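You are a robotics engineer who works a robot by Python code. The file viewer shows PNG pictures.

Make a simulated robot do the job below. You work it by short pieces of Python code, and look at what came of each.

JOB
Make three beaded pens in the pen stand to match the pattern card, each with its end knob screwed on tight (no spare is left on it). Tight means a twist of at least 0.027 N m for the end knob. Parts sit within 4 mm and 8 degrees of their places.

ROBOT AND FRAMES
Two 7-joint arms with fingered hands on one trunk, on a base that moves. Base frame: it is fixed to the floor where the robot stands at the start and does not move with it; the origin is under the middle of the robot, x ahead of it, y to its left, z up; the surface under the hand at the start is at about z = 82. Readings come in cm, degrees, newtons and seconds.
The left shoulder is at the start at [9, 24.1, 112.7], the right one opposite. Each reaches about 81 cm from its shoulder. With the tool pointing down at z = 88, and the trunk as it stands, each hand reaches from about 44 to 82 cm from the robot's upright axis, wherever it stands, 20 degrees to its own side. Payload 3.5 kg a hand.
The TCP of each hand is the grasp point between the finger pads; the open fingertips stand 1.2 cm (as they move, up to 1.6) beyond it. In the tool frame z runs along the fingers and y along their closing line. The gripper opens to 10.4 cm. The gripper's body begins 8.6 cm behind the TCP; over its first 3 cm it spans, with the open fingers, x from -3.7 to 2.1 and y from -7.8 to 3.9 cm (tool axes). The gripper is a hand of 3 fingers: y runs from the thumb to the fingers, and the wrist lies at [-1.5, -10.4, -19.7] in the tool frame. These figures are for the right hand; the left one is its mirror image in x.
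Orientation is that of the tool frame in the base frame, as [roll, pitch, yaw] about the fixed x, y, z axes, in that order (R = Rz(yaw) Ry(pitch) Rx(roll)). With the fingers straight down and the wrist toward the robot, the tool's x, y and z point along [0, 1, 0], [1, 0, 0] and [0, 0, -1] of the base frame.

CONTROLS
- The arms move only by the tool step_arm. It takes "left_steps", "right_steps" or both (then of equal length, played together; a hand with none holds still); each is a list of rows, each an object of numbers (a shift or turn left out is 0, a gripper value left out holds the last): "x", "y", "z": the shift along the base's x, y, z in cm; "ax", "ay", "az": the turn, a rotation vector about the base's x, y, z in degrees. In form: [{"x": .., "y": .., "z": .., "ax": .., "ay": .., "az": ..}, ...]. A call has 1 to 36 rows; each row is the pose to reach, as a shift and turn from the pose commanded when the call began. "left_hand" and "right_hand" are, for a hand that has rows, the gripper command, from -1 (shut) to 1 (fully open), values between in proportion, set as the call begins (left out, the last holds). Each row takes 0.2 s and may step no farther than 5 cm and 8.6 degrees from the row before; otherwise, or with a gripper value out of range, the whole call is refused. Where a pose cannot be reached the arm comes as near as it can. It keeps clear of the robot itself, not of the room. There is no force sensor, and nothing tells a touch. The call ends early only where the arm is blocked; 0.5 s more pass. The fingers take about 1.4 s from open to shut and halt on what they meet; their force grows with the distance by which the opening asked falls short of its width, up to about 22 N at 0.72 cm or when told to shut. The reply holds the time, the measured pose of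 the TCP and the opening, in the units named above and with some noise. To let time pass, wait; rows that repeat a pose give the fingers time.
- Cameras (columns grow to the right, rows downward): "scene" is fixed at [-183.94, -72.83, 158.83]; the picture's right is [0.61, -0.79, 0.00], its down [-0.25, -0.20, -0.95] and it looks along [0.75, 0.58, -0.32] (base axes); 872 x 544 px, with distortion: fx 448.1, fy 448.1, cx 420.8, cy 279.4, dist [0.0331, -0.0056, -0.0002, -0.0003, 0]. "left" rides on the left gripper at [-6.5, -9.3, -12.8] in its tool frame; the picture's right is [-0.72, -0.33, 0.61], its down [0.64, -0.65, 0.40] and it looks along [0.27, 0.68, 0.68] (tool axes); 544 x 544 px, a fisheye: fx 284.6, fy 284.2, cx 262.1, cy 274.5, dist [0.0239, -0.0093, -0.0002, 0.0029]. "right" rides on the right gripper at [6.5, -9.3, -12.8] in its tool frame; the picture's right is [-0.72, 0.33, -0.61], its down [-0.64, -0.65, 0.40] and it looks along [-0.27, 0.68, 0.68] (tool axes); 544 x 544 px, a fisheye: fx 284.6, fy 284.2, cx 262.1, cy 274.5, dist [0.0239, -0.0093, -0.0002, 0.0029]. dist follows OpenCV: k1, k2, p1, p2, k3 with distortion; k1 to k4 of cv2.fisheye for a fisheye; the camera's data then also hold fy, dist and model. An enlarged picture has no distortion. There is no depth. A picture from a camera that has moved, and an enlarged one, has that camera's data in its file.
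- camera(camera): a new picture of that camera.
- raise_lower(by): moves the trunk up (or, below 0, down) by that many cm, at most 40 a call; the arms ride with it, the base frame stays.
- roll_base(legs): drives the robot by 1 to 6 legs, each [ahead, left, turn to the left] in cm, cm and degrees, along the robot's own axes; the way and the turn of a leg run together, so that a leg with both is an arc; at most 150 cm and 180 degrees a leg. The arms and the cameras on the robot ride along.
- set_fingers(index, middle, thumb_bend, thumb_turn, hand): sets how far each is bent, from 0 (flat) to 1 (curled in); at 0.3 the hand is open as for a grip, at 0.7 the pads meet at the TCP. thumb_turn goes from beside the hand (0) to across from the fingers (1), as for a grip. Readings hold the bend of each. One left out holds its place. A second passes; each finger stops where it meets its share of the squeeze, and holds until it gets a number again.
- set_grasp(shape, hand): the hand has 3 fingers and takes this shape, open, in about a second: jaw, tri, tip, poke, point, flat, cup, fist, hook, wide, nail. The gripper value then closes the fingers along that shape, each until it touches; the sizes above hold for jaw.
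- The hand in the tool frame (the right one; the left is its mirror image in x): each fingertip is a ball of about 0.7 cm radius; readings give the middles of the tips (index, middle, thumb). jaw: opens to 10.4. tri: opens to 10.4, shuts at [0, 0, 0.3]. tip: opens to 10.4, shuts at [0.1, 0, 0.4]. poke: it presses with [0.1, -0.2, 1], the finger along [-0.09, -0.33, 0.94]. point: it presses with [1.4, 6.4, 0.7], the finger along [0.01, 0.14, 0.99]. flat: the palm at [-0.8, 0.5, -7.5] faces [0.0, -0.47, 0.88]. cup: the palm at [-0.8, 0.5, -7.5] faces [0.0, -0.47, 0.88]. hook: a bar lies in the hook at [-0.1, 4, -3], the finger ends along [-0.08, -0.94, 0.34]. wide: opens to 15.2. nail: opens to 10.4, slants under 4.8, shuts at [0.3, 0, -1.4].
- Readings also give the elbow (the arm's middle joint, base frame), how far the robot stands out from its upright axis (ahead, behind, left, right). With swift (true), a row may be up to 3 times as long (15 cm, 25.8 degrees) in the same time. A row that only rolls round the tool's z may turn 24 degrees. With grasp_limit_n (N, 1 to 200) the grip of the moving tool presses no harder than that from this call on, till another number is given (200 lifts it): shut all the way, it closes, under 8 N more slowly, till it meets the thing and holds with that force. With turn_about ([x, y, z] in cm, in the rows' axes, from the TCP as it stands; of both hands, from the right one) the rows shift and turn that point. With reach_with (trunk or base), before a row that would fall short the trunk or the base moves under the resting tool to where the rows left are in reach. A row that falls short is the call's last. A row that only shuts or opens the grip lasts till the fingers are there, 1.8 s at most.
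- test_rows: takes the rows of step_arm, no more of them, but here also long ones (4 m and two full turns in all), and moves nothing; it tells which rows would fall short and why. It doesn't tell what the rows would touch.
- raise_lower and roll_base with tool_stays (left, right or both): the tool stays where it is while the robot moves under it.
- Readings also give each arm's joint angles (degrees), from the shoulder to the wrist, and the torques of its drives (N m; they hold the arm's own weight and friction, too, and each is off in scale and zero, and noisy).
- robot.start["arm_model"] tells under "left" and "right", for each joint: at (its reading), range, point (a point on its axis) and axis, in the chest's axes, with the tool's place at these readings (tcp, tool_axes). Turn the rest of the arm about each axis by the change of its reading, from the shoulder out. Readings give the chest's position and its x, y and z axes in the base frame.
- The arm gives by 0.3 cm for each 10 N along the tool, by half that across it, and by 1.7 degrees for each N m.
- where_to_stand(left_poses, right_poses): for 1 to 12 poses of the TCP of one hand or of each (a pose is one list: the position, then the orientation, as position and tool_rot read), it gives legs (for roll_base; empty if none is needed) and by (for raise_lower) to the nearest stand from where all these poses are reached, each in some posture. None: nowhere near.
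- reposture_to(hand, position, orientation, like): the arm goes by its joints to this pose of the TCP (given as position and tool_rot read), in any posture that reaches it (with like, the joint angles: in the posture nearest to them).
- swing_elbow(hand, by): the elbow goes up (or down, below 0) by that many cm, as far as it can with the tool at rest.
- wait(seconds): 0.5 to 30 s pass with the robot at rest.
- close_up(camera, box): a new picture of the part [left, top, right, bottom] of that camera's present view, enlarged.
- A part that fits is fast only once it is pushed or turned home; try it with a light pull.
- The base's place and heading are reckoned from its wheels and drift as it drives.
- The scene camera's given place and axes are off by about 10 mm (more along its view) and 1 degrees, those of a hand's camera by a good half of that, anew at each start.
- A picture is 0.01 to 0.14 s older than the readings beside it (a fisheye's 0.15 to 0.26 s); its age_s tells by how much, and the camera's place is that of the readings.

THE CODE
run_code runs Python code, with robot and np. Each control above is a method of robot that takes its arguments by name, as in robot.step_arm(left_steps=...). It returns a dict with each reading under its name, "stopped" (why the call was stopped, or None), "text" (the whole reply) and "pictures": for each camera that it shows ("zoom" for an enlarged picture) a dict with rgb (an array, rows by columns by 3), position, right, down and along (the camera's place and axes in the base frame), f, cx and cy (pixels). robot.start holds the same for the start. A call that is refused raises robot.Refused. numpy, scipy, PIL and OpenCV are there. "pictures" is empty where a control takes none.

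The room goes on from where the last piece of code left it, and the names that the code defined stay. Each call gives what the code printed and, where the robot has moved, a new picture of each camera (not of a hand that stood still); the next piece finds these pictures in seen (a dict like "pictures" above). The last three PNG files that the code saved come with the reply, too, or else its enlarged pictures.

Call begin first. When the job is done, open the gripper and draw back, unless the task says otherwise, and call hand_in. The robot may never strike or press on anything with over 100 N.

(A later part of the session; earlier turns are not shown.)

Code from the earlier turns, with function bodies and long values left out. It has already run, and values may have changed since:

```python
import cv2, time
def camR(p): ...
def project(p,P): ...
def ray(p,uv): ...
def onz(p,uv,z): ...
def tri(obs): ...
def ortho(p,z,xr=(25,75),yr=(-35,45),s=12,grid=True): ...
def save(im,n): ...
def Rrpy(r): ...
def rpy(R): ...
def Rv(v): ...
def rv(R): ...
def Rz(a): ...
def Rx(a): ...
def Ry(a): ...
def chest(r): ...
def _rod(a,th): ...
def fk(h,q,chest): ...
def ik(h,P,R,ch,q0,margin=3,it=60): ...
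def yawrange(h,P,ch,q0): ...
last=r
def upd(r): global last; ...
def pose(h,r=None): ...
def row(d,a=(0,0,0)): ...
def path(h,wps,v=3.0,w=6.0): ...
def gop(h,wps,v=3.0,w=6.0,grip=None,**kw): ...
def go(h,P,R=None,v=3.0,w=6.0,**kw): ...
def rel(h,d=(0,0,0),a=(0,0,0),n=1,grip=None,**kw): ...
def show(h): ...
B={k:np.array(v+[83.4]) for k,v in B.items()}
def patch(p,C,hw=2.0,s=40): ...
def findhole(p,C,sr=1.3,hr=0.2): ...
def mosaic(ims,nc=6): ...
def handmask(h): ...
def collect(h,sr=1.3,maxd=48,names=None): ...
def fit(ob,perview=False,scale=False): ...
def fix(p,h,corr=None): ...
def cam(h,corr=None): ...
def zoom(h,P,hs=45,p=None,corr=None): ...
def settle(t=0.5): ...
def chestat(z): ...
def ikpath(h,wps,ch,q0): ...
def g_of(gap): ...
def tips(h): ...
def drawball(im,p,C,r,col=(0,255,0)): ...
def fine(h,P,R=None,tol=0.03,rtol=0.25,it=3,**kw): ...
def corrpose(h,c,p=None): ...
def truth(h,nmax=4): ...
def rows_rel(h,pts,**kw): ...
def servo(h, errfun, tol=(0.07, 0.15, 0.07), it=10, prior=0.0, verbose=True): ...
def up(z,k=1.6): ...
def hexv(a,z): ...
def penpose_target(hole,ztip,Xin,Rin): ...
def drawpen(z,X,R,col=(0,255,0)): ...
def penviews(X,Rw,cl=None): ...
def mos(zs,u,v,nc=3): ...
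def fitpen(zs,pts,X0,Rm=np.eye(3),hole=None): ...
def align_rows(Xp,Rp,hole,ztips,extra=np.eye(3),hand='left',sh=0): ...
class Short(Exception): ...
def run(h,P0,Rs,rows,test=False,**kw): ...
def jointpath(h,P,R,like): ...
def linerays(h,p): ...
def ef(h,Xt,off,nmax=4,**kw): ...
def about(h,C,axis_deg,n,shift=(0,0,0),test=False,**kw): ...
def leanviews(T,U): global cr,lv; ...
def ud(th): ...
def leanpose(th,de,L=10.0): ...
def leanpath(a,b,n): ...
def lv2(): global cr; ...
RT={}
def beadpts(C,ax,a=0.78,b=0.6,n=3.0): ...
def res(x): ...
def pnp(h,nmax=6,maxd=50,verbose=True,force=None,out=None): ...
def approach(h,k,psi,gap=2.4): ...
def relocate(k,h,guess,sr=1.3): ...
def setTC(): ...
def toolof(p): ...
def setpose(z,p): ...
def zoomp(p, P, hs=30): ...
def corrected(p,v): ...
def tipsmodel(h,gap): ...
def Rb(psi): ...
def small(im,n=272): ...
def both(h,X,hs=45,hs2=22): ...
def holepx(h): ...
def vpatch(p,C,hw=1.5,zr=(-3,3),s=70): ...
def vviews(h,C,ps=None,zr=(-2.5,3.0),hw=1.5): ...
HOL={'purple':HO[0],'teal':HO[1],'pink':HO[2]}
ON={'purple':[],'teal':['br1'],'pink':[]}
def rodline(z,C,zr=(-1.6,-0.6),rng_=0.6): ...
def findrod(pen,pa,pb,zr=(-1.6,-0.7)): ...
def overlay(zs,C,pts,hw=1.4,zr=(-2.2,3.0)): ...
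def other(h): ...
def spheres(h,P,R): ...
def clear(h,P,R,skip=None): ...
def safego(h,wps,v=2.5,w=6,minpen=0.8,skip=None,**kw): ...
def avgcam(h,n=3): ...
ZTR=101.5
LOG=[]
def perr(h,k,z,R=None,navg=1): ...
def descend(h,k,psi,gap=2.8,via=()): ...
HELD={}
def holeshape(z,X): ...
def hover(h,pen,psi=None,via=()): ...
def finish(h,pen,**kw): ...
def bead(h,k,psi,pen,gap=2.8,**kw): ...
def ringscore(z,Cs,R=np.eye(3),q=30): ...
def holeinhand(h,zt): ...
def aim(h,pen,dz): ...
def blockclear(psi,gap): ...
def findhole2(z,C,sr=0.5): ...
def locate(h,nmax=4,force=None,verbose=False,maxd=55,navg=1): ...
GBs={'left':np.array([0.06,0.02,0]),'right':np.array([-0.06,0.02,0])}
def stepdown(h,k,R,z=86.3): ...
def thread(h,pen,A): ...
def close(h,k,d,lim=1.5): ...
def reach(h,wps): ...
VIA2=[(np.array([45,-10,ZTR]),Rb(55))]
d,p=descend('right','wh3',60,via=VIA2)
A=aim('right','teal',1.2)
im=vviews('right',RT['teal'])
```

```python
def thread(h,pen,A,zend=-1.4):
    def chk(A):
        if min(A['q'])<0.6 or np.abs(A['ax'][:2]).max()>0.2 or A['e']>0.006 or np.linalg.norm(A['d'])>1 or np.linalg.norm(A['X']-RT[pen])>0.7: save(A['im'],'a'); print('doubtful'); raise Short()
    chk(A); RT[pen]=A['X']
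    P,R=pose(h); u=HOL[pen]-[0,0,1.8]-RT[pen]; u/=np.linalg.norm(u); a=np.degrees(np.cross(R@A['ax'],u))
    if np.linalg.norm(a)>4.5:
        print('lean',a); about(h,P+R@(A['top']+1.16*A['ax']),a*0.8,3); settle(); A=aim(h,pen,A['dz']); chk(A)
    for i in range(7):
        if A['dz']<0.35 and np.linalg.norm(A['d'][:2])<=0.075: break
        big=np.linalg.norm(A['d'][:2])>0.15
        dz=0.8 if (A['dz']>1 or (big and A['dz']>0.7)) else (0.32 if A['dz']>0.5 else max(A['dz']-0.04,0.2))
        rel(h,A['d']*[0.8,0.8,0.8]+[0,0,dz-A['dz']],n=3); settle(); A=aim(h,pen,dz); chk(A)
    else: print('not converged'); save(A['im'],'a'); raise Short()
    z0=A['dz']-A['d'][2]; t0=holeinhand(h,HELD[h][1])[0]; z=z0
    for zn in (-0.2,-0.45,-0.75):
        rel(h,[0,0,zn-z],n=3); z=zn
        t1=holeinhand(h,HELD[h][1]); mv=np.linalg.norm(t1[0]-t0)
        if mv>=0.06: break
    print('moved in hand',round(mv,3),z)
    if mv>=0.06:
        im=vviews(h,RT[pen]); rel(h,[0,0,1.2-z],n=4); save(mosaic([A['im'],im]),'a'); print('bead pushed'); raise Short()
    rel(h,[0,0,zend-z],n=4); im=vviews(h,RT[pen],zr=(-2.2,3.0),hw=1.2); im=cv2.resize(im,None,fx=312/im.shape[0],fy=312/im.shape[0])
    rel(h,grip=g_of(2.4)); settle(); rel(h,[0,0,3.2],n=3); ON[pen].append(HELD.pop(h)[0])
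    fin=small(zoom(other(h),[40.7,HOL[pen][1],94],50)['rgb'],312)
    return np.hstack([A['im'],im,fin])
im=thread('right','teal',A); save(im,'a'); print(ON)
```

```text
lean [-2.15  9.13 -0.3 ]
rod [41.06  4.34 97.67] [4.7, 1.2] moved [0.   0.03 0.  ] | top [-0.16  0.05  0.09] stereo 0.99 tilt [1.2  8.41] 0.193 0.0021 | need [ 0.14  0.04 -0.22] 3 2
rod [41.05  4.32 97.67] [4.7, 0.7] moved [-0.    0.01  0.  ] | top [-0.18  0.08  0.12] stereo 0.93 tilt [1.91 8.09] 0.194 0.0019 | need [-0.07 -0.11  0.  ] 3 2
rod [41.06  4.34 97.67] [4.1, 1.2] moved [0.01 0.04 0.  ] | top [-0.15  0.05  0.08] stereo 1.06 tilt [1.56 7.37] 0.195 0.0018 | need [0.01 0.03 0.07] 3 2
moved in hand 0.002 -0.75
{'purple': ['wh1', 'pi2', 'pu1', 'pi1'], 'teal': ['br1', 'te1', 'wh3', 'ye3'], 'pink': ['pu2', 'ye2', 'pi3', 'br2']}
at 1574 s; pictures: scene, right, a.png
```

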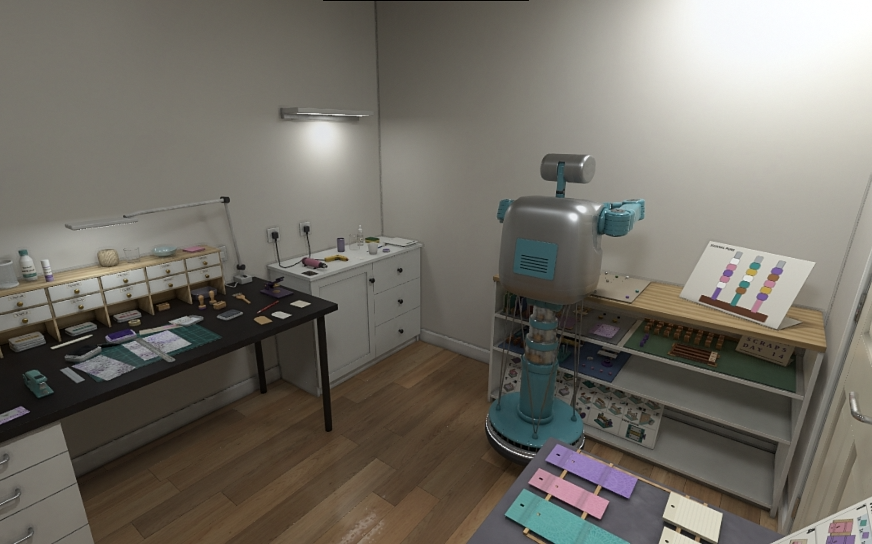

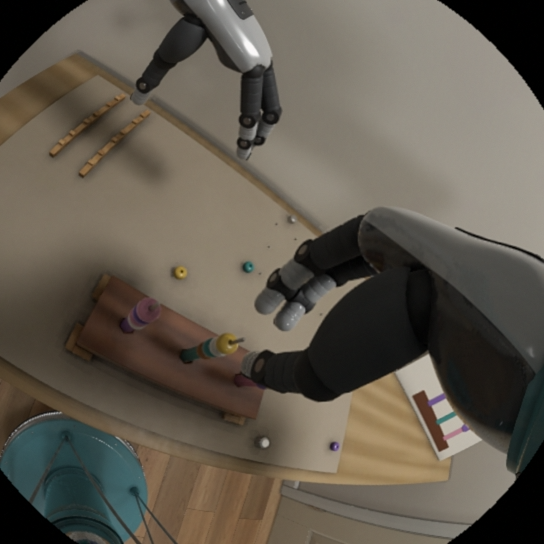

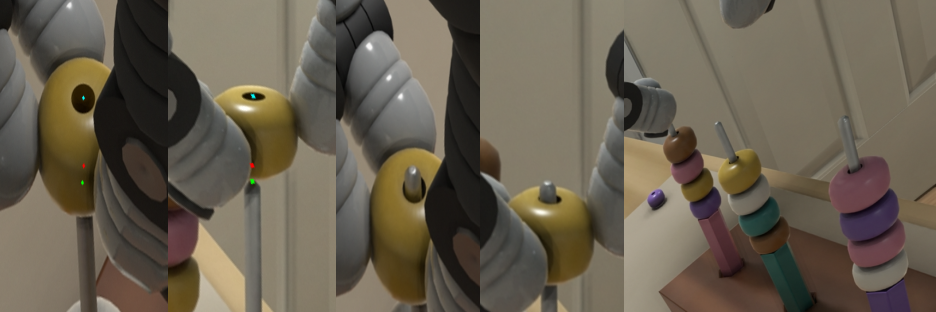

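```python
ZT=84.13
d,p=descend('right','te3',60,via=VIA2); close('right','te3',d); A=hover('right','teal',via=VIA2); save(np.hstack(LOG+[A['im']]),'a')
```

```text
86.3 [0.16 0.04 0.15] ['te3', 'pu3', 'te2'] 0.4 rot [0.02 0.27 0.21] 9.06
  85.2 [-0.03 -0.07 -0.15] ['te3', 'pu3', 'te2'] 0.2 rot [ 0.04  0.34 -0.28] 9.14
  84.55 [-0.03 -0.06 -0.08] ['te3', 'pu3', 'te2'] 0.3 rot [ 0.02  0.28 -0.29] 9.69
  84.13 [ 0.03 -0.05  0.02] ['te3', 'pu3', 'te2'] 0.3 rot [ 0.01  0.27 -0.28] 9.49
closed gap 0.77 9.35
hole in hand [-0.11 -0.01  0.19] [-0.17  0.06  0.19] [-0.17  0.04  0.19] tilt [1.3  0.12] (0.186, 0.0032) gap 0.76
rod [41.04  4.31 97.67] [4.2, 1.3] moved [-0.01  0.    0.  ] | top [-0.25  0.19  0.38] stereo 0.27 tilt [-10.08   0.94] 0.149 0.0057 | need [0.05 0.31 0.14] 3 2
at 1617 s; pictures: scene, right, a.png
```

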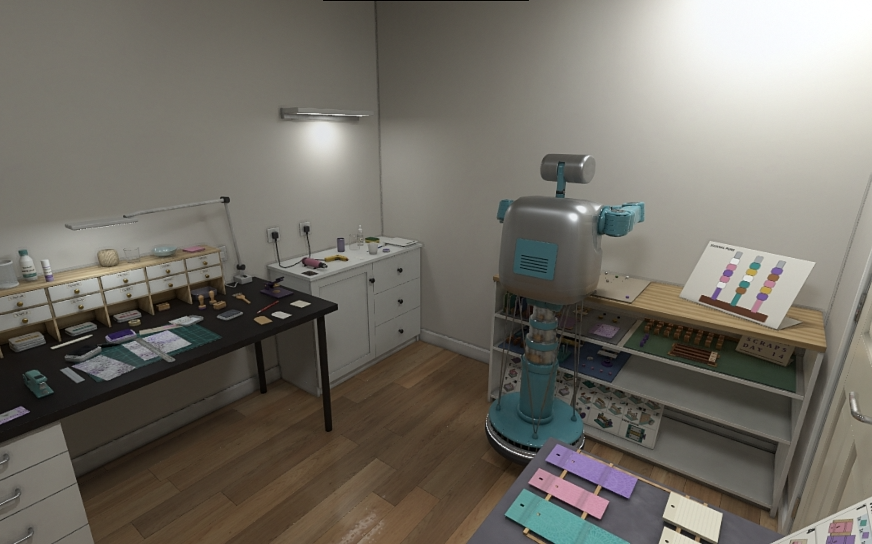

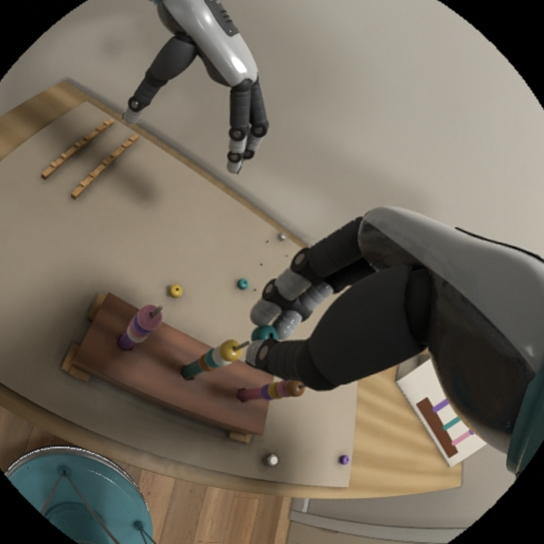

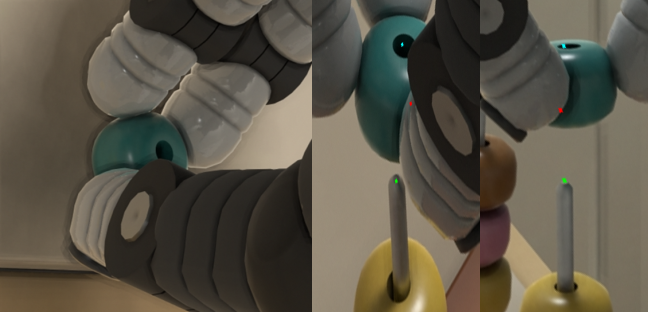

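```python
for zt in (0.2,0.3,0.38):
    for i in range(2):
        o=holeinhand('right',zt); print(zt,o[0],np.degrees(o[1][:2]),o[2:4])
pa=locate('right'); P,R=toolof(pa); pb=locate('left')
za=zoomp(pa,P+R@np.array([-0.2,0.1,0.3]),22); zb=zoomp(pb,P+R@np.array([-0.2,0.1,0.8]),22)
br=lambda im:np.clip(255*(im/255.)**0.6,0,255).astype(np.uint8)
save(np.hstack([br(za['rgb']),br(zb['rgb'])]),'a')
```

```text
0.2 [-0.16  0.03  0.2 ] [ 2.22 -0.81] (0.181, 0.0031)
0.2 [-0.16  0.03  0.2 ] [ 2.33 -0.75] (0.18, 0.003)
0.3 [-0.22  0.1   0.3 ] [ 2.68 -0.44] (0.182, 0.0028)
0.3 [-0.22  0.1   0.3 ] [ 2.37 -0.61] (0.182, 0.0027)
0.38 [-0.27  0.16  0.38] [ 3.68 -0.84] (0.186, 0.0027)
0.38 [-0.27  0.16  0.38] [ 3.59 -0.79] (0.186, 0.0027)
at 1627 s; pictures: a.png
```

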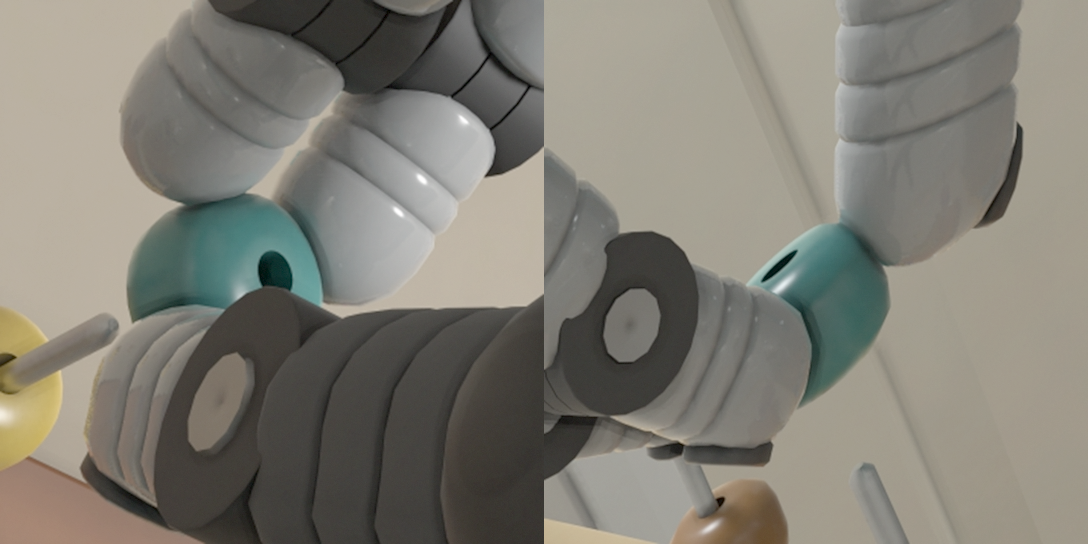

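```python
_hih=holeinhand
def holeinhand(h,zt):
    best=None
    for i in range(4):
        o=_hih(h,zt)
        if best is None or abs(o[2]-0.192)+3*o[3]<abs(best[2]-0.192)+3*best[3]: best=o
        if best[2]>0.176 and best[3]<0.0042: break
    return best
A=aim('right','teal',1.2)
im=thread('right','teal',A); save(im,'a'); print(ON)
```

```text
rod [41.04  4.32 97.67] [4.3, 1.5] moved [-0.02  0.01  0.  ] | top [-0.27  0.17  0.39] stereo 0.37 tilt [ 3.35 -0.93] 0.184 0.0031 | need [0.07 0.06 0.16] 3 2
lean [-6.18  1.17  0.12]
rod [41.03  4.31 97.67] [3.9, 1.5] moved [-0.   -0.01  0.  ] | top [-0.29  0.19  0.42] stereo 0.53 tilt [ 4.16 -1.47] 0.189 0.0039 | need [-0.02 -0.11  0.16] 3 2
rod [41.04  4.32 97.67] [4.7, 1.6] moved [0. 0. 0.] | top [-0.27  0.16  0.39] stereo 0.69 tilt [ 4.32 -1.41] 0.189 0.0038 | need [ 0.02 -0.01  0.02] 3 2
rod [41.05  4.34 97.67] [5.8, 1.6] moved [0.01 0.03 0.  ] | top [-0.24  0.12  0.33] stereo 1.07 tilt [ 4.49 -1.06] 0.19 0.0037 | need [-0.02  0.04 -0.06] 3 2
moved in hand 0.018 -0.75
{'purple': ['wh1', 'pi2', 'pu1', 'pi1'], 'teal': ['br1', 'te1', 'wh3', 'ye3', 'te3'], 'pink': ['pu2', 'ye2', 'pi3', 'br2']}
at 1665 s; pictures: scene, right, a.png
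```

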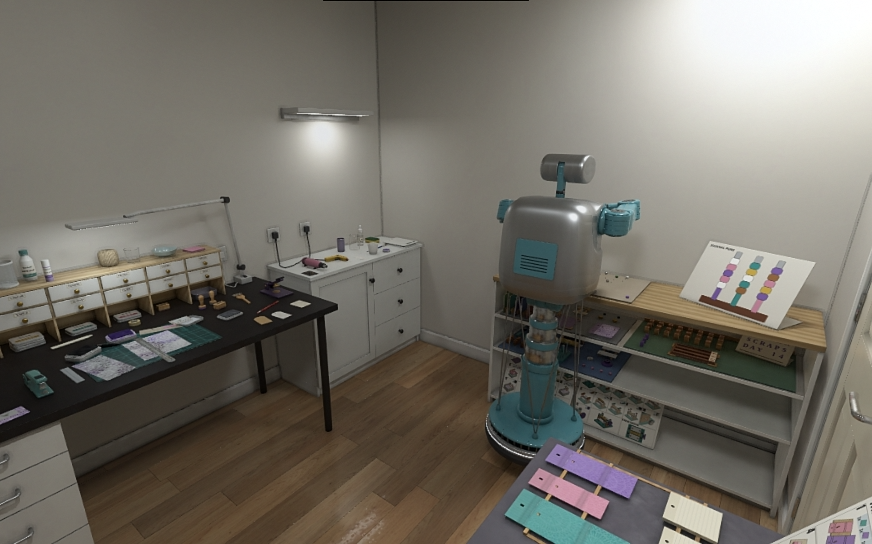

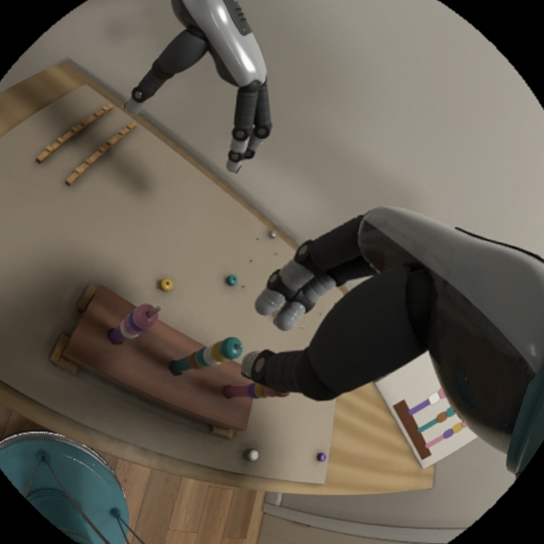

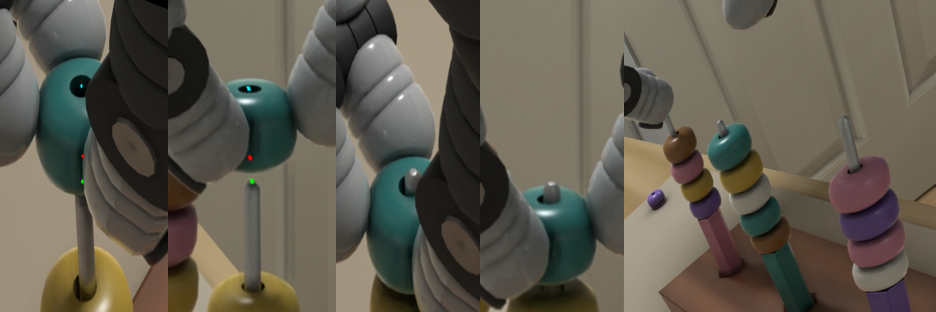

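```python
ZT=84.10
d,p=descend('right','pu3',60,via=VIA2); close('right','pu3',d); finish('right','pink',via=VIA2)
```

```text
86.3 [ 0.37  0.21 -0.1 ] ['pu3', 'te2', 'ye1'] 0.5 rot [-0.   -0.35 -0.1 ] 6.95
  85.2 [ 0.07  0.05 -0.04] ['pu3'] 0.1 rot [-0.05  0.28 -0.16] 6.45
  84.55 [-0.13 -0.11  0.06] ['pu3'] 0.1 rot [-0.01  0.2  -0.14] 6.8
  84.1 [ 0.06  0.01 -0.05] ['pu3'] 0.1 rot [ 0.06  0.25 -0.2 ] 6.16
closed gap 1.04 6.99
hole in hand [-0.11  0.06  0.23] [-0.11  0.06  0.23] [-0.1   0.07  0.23] tilt [-2.59  0.46] (0.194, 0.0016) gap 1.05
rod [40.37 -2.24 97.67] [2.0, 3.1] moved [-0.01 -0.06  0.  ] | top [-0.14  0.11  0.32] stereo 0.61 tilt [-1.67 -0.03] 0.191 0.0017 | need [ 0.28 -0.03 -0.07] 2 2
rod [40.38 -2.21 97.67] [2.4, 3.0] moved [0.01 0.02 0.  ] | top [-0.09  0.04  0.22] stereo 0.83 tilt [-1.78 -0.96] 0.193 0.0018 | need [ 0.14 -0.13  0.01] 2 2
rod [40.4  -2.19 97.67] [1.7, 2.9] moved [0.03 0.05 0.  ] | top [-0.09  0.05  0.23] stereo 0.67 tilt [-2.78 -1.42] 0.192 0.0025 | need [-0.05  0.08  0.01] 2 2
rod [40.39 -2.2  97.67] [2.4, 2.8] moved [0.02 0.04 0.  ] | top [-0.09  0.05  0.23] stereo 0.77 tilt [-1.79 -0.01] 0.19 0.0019 | need [ 0.07  0.04 -0.01] 2 2
rod [40.39 -2.2  97.67] [2.6, 3.0] moved [0.02 0.04 0.  ] | top [-0.09  0.05  0.23] stereo 0.84 tilt [-1.32 -0.64] 0.193 0.0015 | need [ 0.01 -0.03 -0.03] 2 2
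moved in hand 0.017 -0.75
{'purple': ['wh1', 'pi2', 'pu1', 'pi1'], 'teal': ['br1', 'te1', 'wh3', 'ye3', 'te3'], 'pink': ['pu2', 'ye2', 'pi3', 'br2', 'pu3']}
at 1741 s; pictures: scene, right, a.png
```

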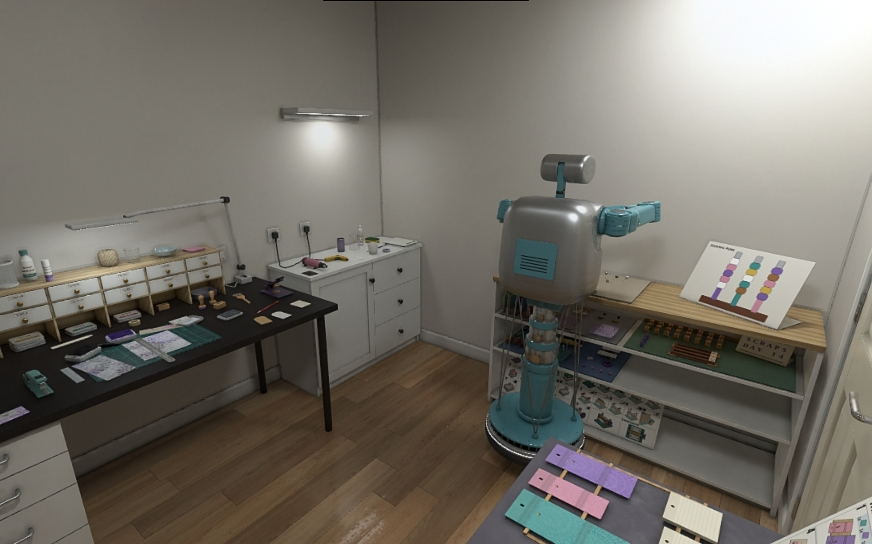

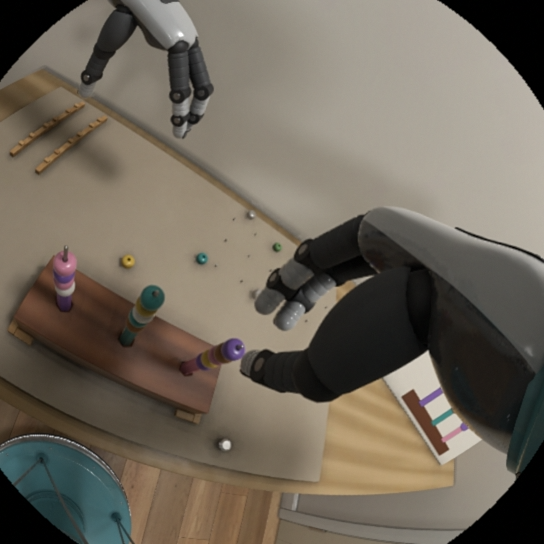

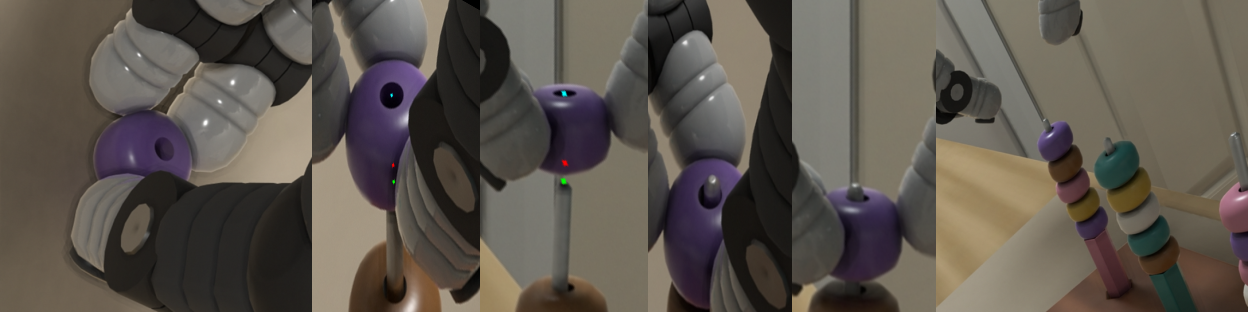

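```python
P,R=pose('right')
safego('right',[(np.r_[P[:2],ZTR],None),(np.array([52,-10,ZTR]),Rb(0)),(np.array([64,-22,92]),Rb(0))]); settle()
p1=locate('right',4,verbose=True,navg=3)
Z1={k:zoomp(p1,c,hs) for k,c,hs in (('w',[67,-15,83],60),('k1',[70,-5.3,83.3],25),('k2',[56,-10.5,83.3],35))}
im=ortho(p1,82.8,(52,74),(-30,4),24)
save(im,'a'); save(np.hstack([Z1[k]['rgb'] for k in Z1]),'b')
```

```text
loc right ['gr', 'wh2'] [ 0.02  0.03 -0.01 -0.   -0.    0.02] maxres 0.8
at 1751 s; pictures: scene, right, a.png, b.png
```

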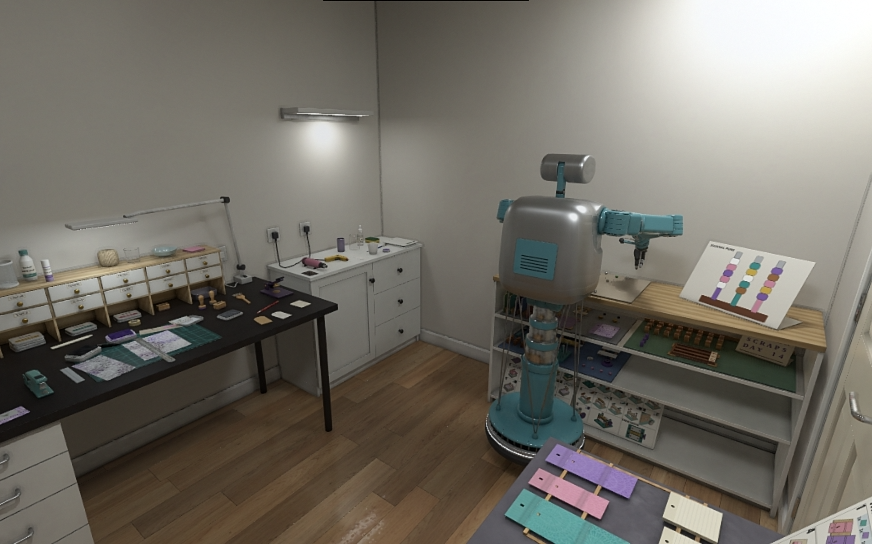

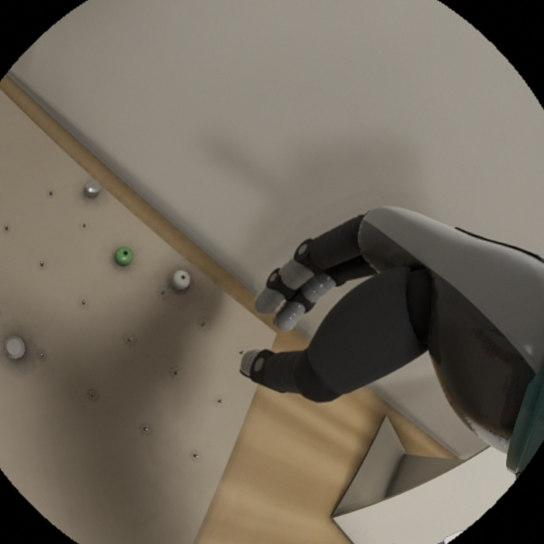

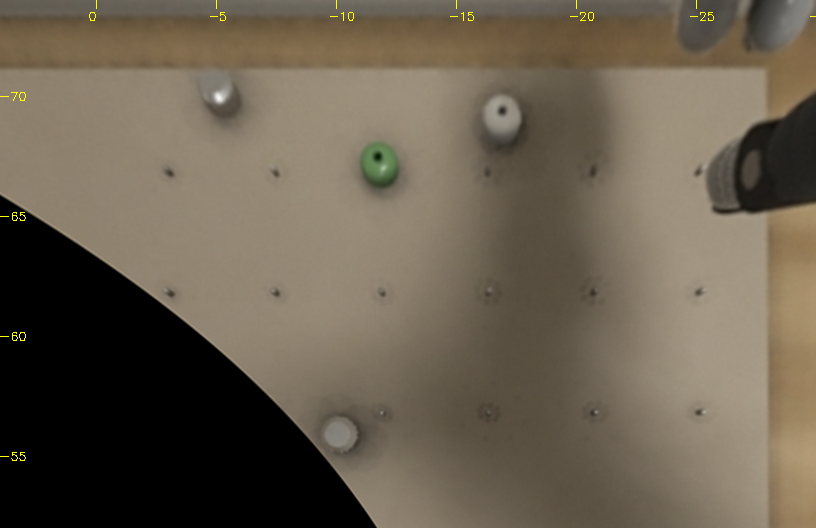

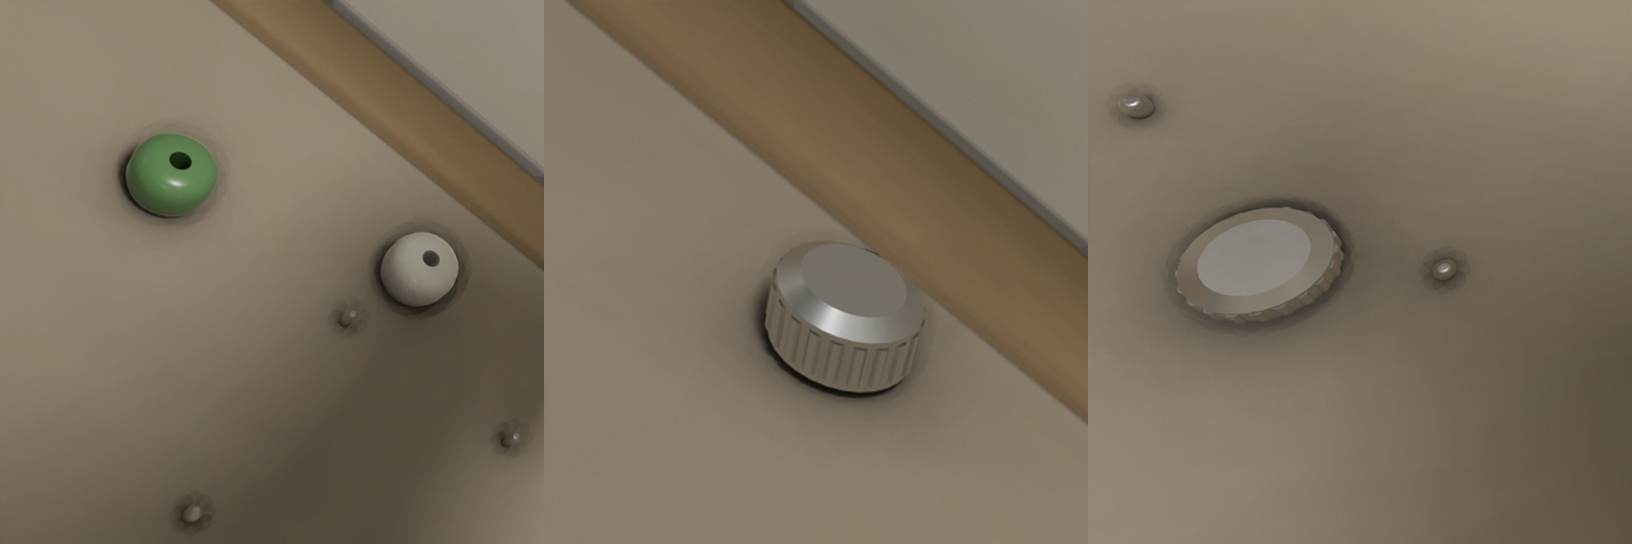

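```python
print({k:v for k,v in last.items() if 'stand' in k or 'out' in k or 'base' in k})
q0=last['right_joint angles']; print(q0)
for nm,xy in (('wh2',[68.63,-16.88]),('k1',[69.8,-5.1])):
  for zc in (124,118,113,108):
    print(nm,zc,chestat(zc)[0] if isinstance(chestat(zc),tuple) else '', end=' ')
    for psi in (35,45,55,65,72):
        q,e=ik('right',np.r_[xy,84.1],Rb(psi),chestat(zc),q0,margin=3); print(f'| {psi}: j4 {q[3]:.0f} e {e:.1f}',end=' ')
    print()
  print([ (psi,clear('right',np.r_[xy,84.1],Rb(psi))['xmax']) for psi in (35,45,55,65,72)])
```

```text
{'stands out': [69.8, 24.0, 44.2, 46.1]}
[89.5, 34.6, -104.0, 75.5, 55.8, -47.3, 59.4]
wh2 124 [  3.9   0.  124. ] | 35: j4 11 e 0.2 | 45: j4 5 e 1.9 | 55: j4 20 e 3.2 | 65: j4 23 e 4.3 | 72: j4 20 e 5.5 
wh2 118 [  5.66   0.   118.  ] | 35: j4 50 e 0.0 | 45: j4 41 e 0.0 | 55: j4 24 e 0.0 | 65: j4 5 e 1.3 | 72: j4 5 e 2.4 
wh2 113 [  7.13   0.   113.  ] | 35: j4 62 e 0.0 | 45: j4 56 e 0.0 | 55: j4 47 e 0.0 | 65: j4 33 e 0.0 | 72: j4 11 e 0.1 
wh2 108 [  8.59   0.   108.  ] | 35: j4 71 e 0.0 | 45: j4 66 e 0.0 | 55: j4 58 e 0.0 | 65: j4 49 e 0.0 | 72: j4 40 e 0.0 
[(35, 73.5), (45, 73.2), (55, 72.8), (65, 72.3), (72, 72.1)]
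k1 124 [  3.9   0.  124. ] | 35: j4 5 e 3.4 | 45: j4 20 e 4.5 | 55: j4 5 e 5.6 | 65: j4 8 e 6.4 | 72: j4 20 e 7.5 
k1 118 [  5.66   0.   118.  ] | 35: j4 31 e 0.0 | 45: j4 11 e 0.1 | 55: j4 6 e 1.7 | 65: j4 20 e 3.1 | 72: j4 20 e 4.0 
k1 113 [  7.13   0.   113.  ] | 35: j4 50 e 0.0 | 45: j4 43 e 0.0 | 55: j4 31 e 0.0 | 65: j4 17 e 0.7 | 72: j4 24 e 1.6 
k1 108 [  8.59   0.   108.  ] | 35: j4 60 e 0.0 | 45: j4 55 e 0.0 | 55: j4 47 e 0.0 | 65: j4 35 e 0.0 | 72: j4 18 e 0.0 
[(35, 74.7), (45, 74.4), (55, 73.9), (65, 73.5), (72, 73.3)]
at 1751 s; pictures: none, as the robot has not moved
```

```python
upd(robot.raise_lower(by=-8,tool_stays='both')); settle(); show('right'); show('left')
ZT=84.12; R=Rb(42); xy=B['wh2'][:2]-(R@GBs['right'])[:2]
safego('right',[(np.r_[xy,90],R),(np.r_[xy,86.3],R,0.6)],grip=g_of(2.8),grasp_limit_n=1.5); settle()
d,p=stepdown('right','wh2',R)
save(np.hstack([small(zoom('right',B['wh2'],55)['rgb'],544), small(zoom('left',B['wh2']+[2,0,2],45)['rgb'],544)]),'a')
```

```text
right [64.13, -22.02, 91.93] [179.5, 0.1, 89.8] gap 2.33 q [102.6, 40.6, -102.6, 88.0, 60.5, -56.7, 59.5] chest [5.87, -0.11, 116.15] t 1755.5
left [58.16, 15.86, 95.88] [170.1, -0.1, 4.9] gap 9.61 q [90.8, 39.3, -78.9, 69.8, 122.2, -67.6, -62.8] chest [5.87, -0.11, 116.15] t 1755.5
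  86.3 [0.33 0.04 0.01] ['wh2', 'gr', 'te2'] 0.6 rot [ 0.44 -0.09 -0.31] [13.65, 1.36, 5.64, 1.35]
  85.2 [ 0.12 -0.06 -0.06] ['wh2', 'gr', 'te2'] 1.0 rot [-0.02 -0.36  0.15] [14.19, 1.62, 6.28, 1.14]
  84.55 [-0.12  0.03  0.03] ['wh2', 'gr', 'te2'] 1.2 rot [-0.05 -0.38  0.13] [13.77, 0.94, 5.73, 1.28]
  84.12 [-0.09  0.01  0.03] ['wh2', 'gr'] 0.2 rot [-0.02 -0.38  0.19] [13.53, 1.23, 5.85, 1.44]
  fix [-0.09  0.01  0.03] 13.63
  fix [-0.    0.02  0.05] 13.61
at 1783 s; pictures: scene, right, a.png
```

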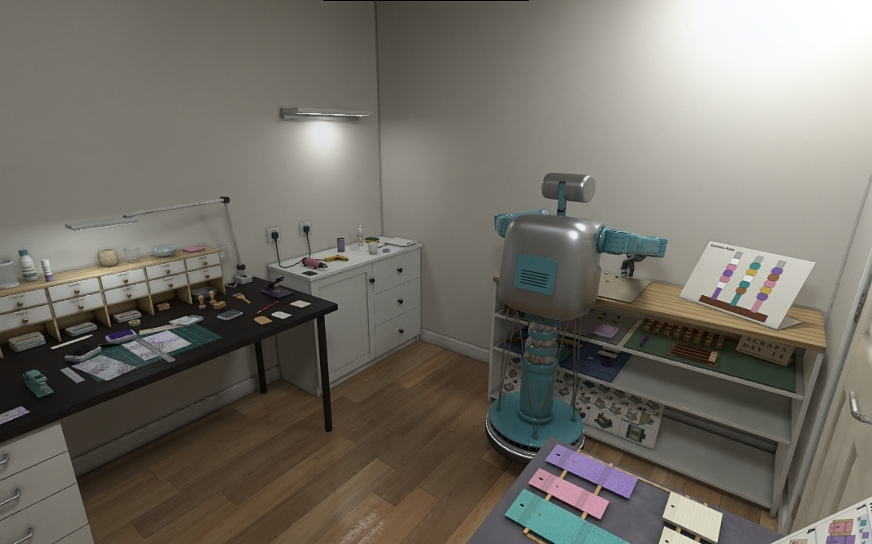

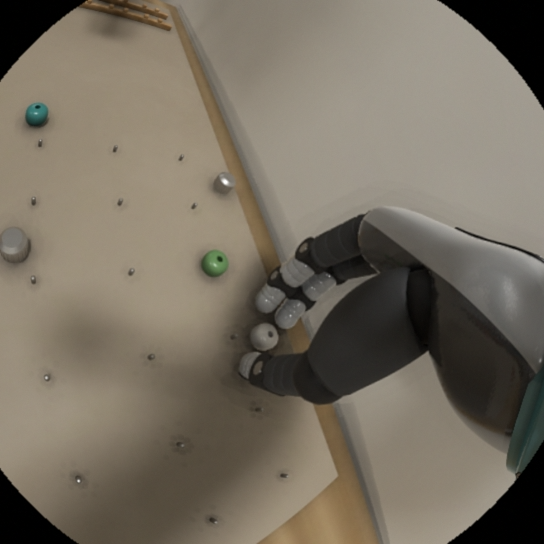

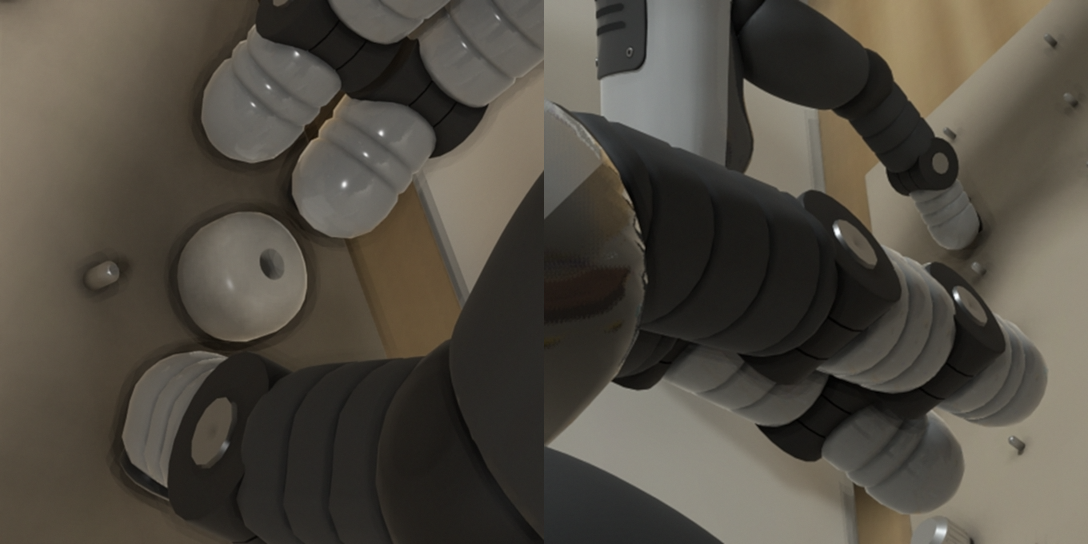

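```python
close('right','wh2',d)
P,R=pose('right')
safego('right',[(P+[-0.5,0,3],None,1.0),(np.array([60,-16,95]),Rb(25),2),(np.array([55,-14,ZTR]),Rb(15),2)])
upd(robot.raise_lower(by=8,tool_stays='both')); settle(); show('right'); show('left')
A=hover('right','purple',psi=5,via=[(np.array([46,0,ZTR]),Rb(10))]); save(np.hstack(LOG+[A['im']]),'a')
```

```text
closed gap 0.87 13.46
hole in hand [-0.04  0.03  0.15] [-0.    0.11  0.15] [-0.01  0.11  0.15] tilt [-0.01 -1.12] (0.189, 0.0029) gap 1.0
right [54.75, -13.99, 101.61] [179.6, -0.1, 105.3] gap 1.0 q [102.8, 40.4, -104.2, 104.9, 60.1, -56.9, 60.9] chest [3.71, 0.02, 124.15] t 1800.5
left [58.26, 15.92, 95.91] [170.1, -0.1, 4.9] gap 9.61 q [80.4, 32.1, -80.4, 55.1, 123.8, -65.7, -75.3] chest [3.71, 0.02, 124.15] t 1800.5
rod [40.38 10.42 97.67] [4.9, 2.9] moved [-0.07 -0.12  0.  ] | top [0.01 0.12 0.15] stereo 0.08 tilt [ 3.38 -4.05] 0.192 0.0031 | need [ 0.   -0.2  -0.11] 1 2
at 1810 s; pictures: scene, right, a.png
```

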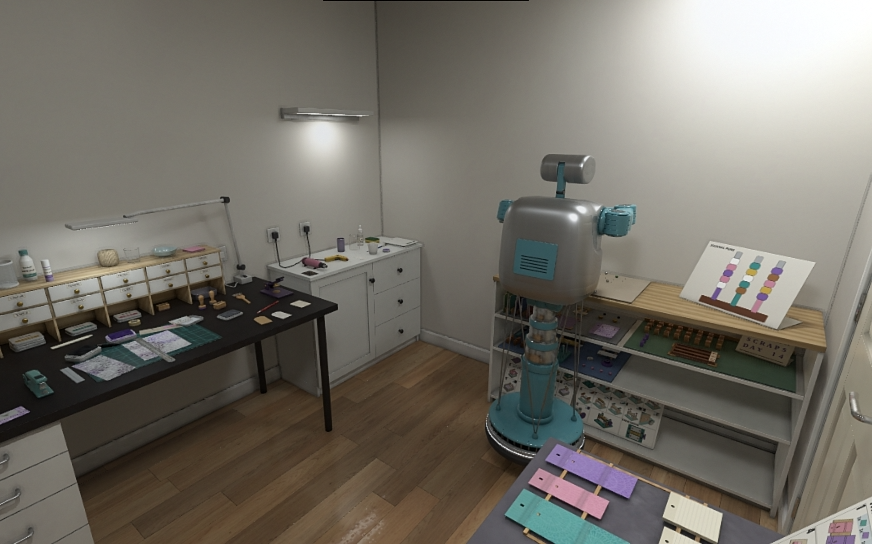

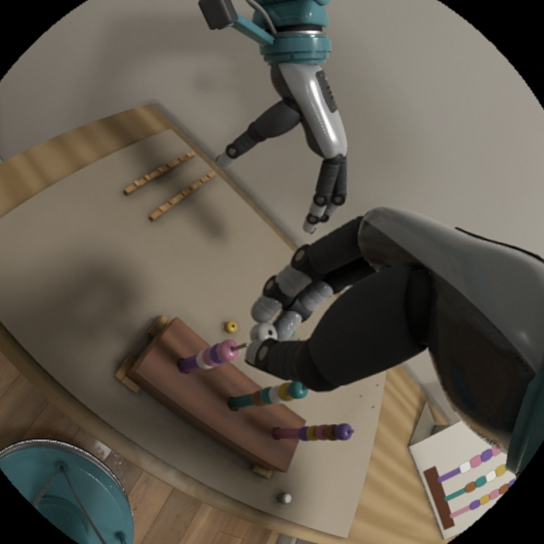

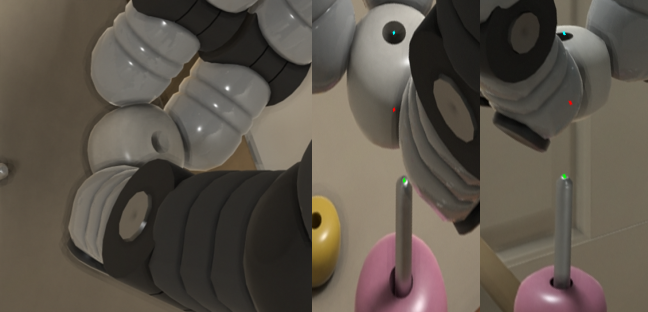

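```python
P,R=pose('right')
print(about('right',P,[0,0,-17],4,test=True)[:100]); about('right',P,[0,0,-17],4); settle(); show('right')
A=aim('right','purple',1.2); save(A['im'],'b')
im=thread('right','purple',A); save(im,'a'); print(ON)
```

```text
every row is in reach
right fingertips at the last pose, as now bent (base frame): [[41.9, 11.1, 99.
right [40.62, 10.48, 100.2] [-179.6, 0.1, 77.6] gap 1.0 q [91.9, -9.4, -94.0, 95.8, 52.9, -103.8, 114.6] chest [3.66, -0.04, 124.05] t 1813.8
rod [40.37 10.41 97.67] [4.1, 2.7] moved [-0.08 -0.13  0.  ] | top [0.01 0.14 0.17] stereo 1.06 tilt [ 5.01 -3.34] 0.192 0.0027 | need [-0.26 -0.23  0.1 ] 1 2
lean [-6.02 -4.03 -0.12]
rod [40.35 10.39 97.67] [5.9, 3.0] moved [-0.02 -0.02  0.  ] | top [-0.04  0.2   0.25] stereo 1.16 tilt [ 4.49 -3.58] 0.193 0.0021 | need [-0.19 -0.18  0.11] 1 2
rod [40.35 10.38 97.67] [6.6, 2.7] moved [-0.02 -0.02  0.  ] | top [-0.04  0.2   0.25] stereo 1.0 tilt [ 3.6  -3.55] 0.194 0.0017 | need [-0.04 -0.03  0.14] 1 2
rod [40.37 10.41 97.67] [5.5, 2.4] moved [-0.  0.  0.] | top [-0.07  0.23  0.3 ] stereo 0.7 tilt [ 3.52 -3.38] 0.193 0.0017 | need [-0.12  0.05 -0.01] 1 2
rod [40.37 10.4  97.67] [5.9, 2.6] moved [-0.   -0.01  0.  ] | top [-0.02  0.16  0.2 ] stereo 1.08 tilt [ 4.13 -3.98] 0.195 0.0026 | need [-0.03 -0.07  0.06] 1 2
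rod [40.37 10.43 97.67] [5.4, 2.6] moved [-0.    0.02  0.  ] | top [-0.03  0.18  0.23] stereo 0.57 tilt [ 4.49 -3.19] 0.192 0.0019 | need [0.08 0.08 0.  ] 1 2
rod [40.39 10.45 97.67] [6.2, 2.7] moved [0.02 0.04 0.  ] | top [0.02 0.12 0.14] stereo 1.12 tilt [ 4.56 -3.01] 0.192 0.0024 | need [-0.12  0.01 -0.04] 1 2
rod [40.37 10.41 97.67] [5.0, 2.8] moved [-0.  0.  0.] | top [-0.03  0.18  0.23] stereo 0.52 tilt [ 3.39 -3.13] 0.19 0.0019 | need [ 0.15  0.04 -0.12] 1 2
rod [40.38 10.41 97.67] [4.8, 2.7] moved [0. 0. 0.] | top [-0.03  0.18  0.23] stereo 0.08 tilt [ 4.87 -3.97] 0.194 0.002 | need [ 0.1  -0.09 -0.01] 1 2
not converged
Traceback (most recent call last):
  File "code133", line 4, in <module>
    im=thread('right','purple',A); save(im,'a'); print(ON)
  File "code124", line 13, in thread
    else: print('not converged'); save(A['im'],'a'); raise Short()
                                                     ^^^^^^^^^^^^^
Short
at 1861 s; pictures: scene, right, b.png, a.png
```

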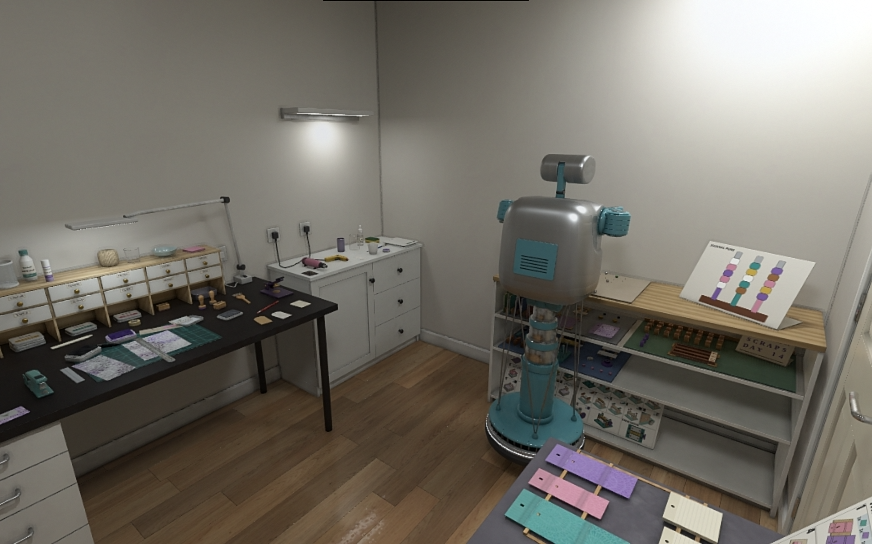

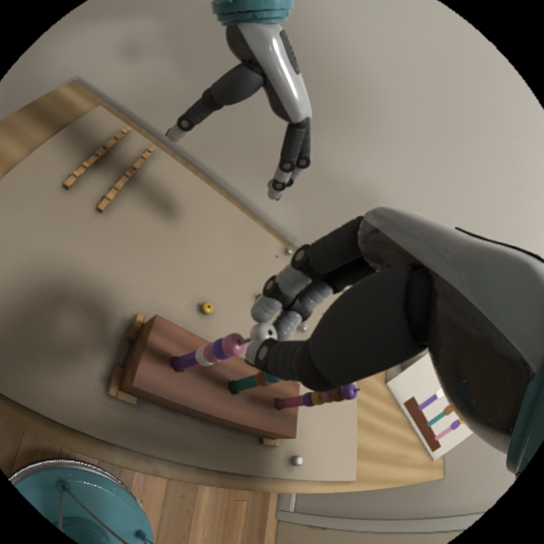

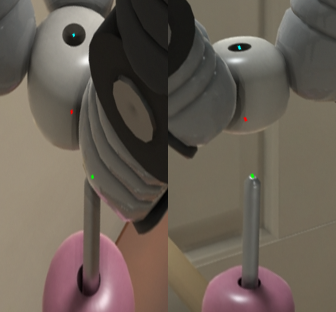

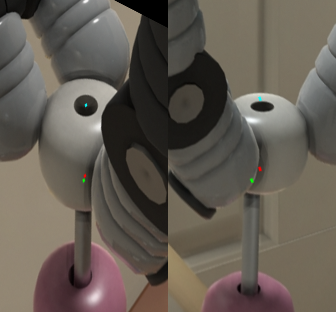

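```python
ims=[]
for i in range(3):
    A=aim('right','purple',0.2); ims.append(A['im'])
show('right'); save(np.hstack(ims),'a')
```

```text
rod [40.37 10.41 97.67] [6.2, 2.4] moved [-0.01 -0.    0.  ] | top [-0.04  0.19  0.24] stereo 1.02 tilt [ 5.1  -4.22] 0.195 0.0022 | need [ 0.11 -0.11  0.11] 1 2
rod [40.36 10.41 97.67] [5.4, 2.6] moved [-0.01  0.    0.  ] | top [-0.04  0.19  0.24] stereo 0.97 tilt [ 3.46 -3.91] 0.192 0.0019 | need [ 0.1  -0.07  0.1 ] 1 2
rod [40.37 10.4  97.67] [5.8, 2.6] moved [-0.   -0.01  0.  ] | top [-0.04  0.2   0.25] stereo 0.99 tilt [ 3.46 -3.91] 0.192 0.0019 | need [ 0.1  -0.07  0.11] 1 2
right [40.11, 10.36, 99.28] [175.6, 4.0, 77.5] gap 1.0 q [91.9, -13.3, -97.5, 94.0, 51.0, -107.2, 115.4] chest [3.66, -0.04, 124.05] t 1857.3
at 1874 s; pictures: a.png
```

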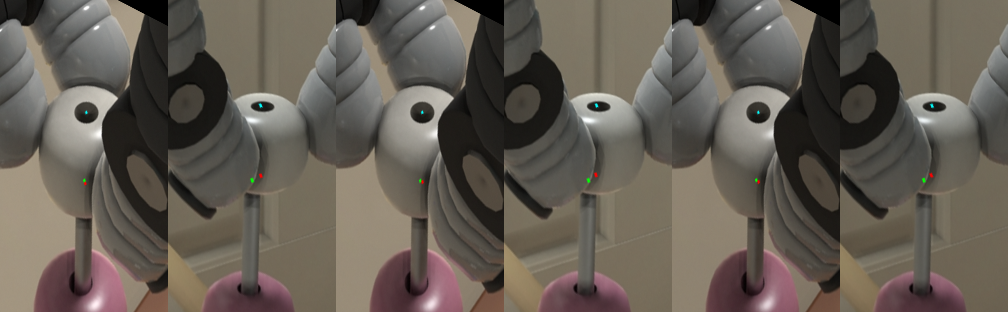

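```python
for i in range(5):
    rel('right',A['d']*[0.5,0.5,0.5],n=1); settle(); A=aim('right','purple',0.2)
    if np.linalg.norm(A['d'][:2])<=0.075: break
_thread=thread
def lower(h,pen,A,zend=-1.4):
    z0=A['dz']-A['d'][2]; t0=holeinhand(h,HELD[h][1])[0]; z=z0
    for zn in (-0.2,-0.45,-0.75):
        rel(h,[0,0,zn-z],n=3); z=zn
        t1=holeinhand(h,HELD[h][1]); mv=np.linalg.norm(t1[0]-t0)
        if mv>=0.06: break
    print('moved in hand',round(mv,3),z)
    if mv>=0.06:
        im=vviews(h,RT[pen]); rel(h,[0,0,1.2-z],n=4); save(mosaic([A['im'],im]),'a'); print('bead pushed'); raise Short()
    rel(h,[0,0,zend-z],n=4); im=vviews(h,RT[pen],zr=(-2.2,3.0),hw=1.2); im=cv2.resize(im,None,fx=312/im.shape[0],fy=312/im.shape[0])
    return np.hstack([A['im'],im])
if np.linalg.norm(A['d'][:2])<=0.075:
    save(lower('right','purple',A),'a')
```

```text
rod [40.36 10.4  97.67] [6.3, 2.5] moved [-0.01 -0.01  0.  ] | top [-0.01  0.15  0.19] stereo 1.26 tilt [ 3.36 -4.09] 0.193 0.0022 | need [ 0.07 -0.01  0.02] 1 2
moved in hand 0.002 -0.75
at 1890 s; pictures: scene, right, a.png
```

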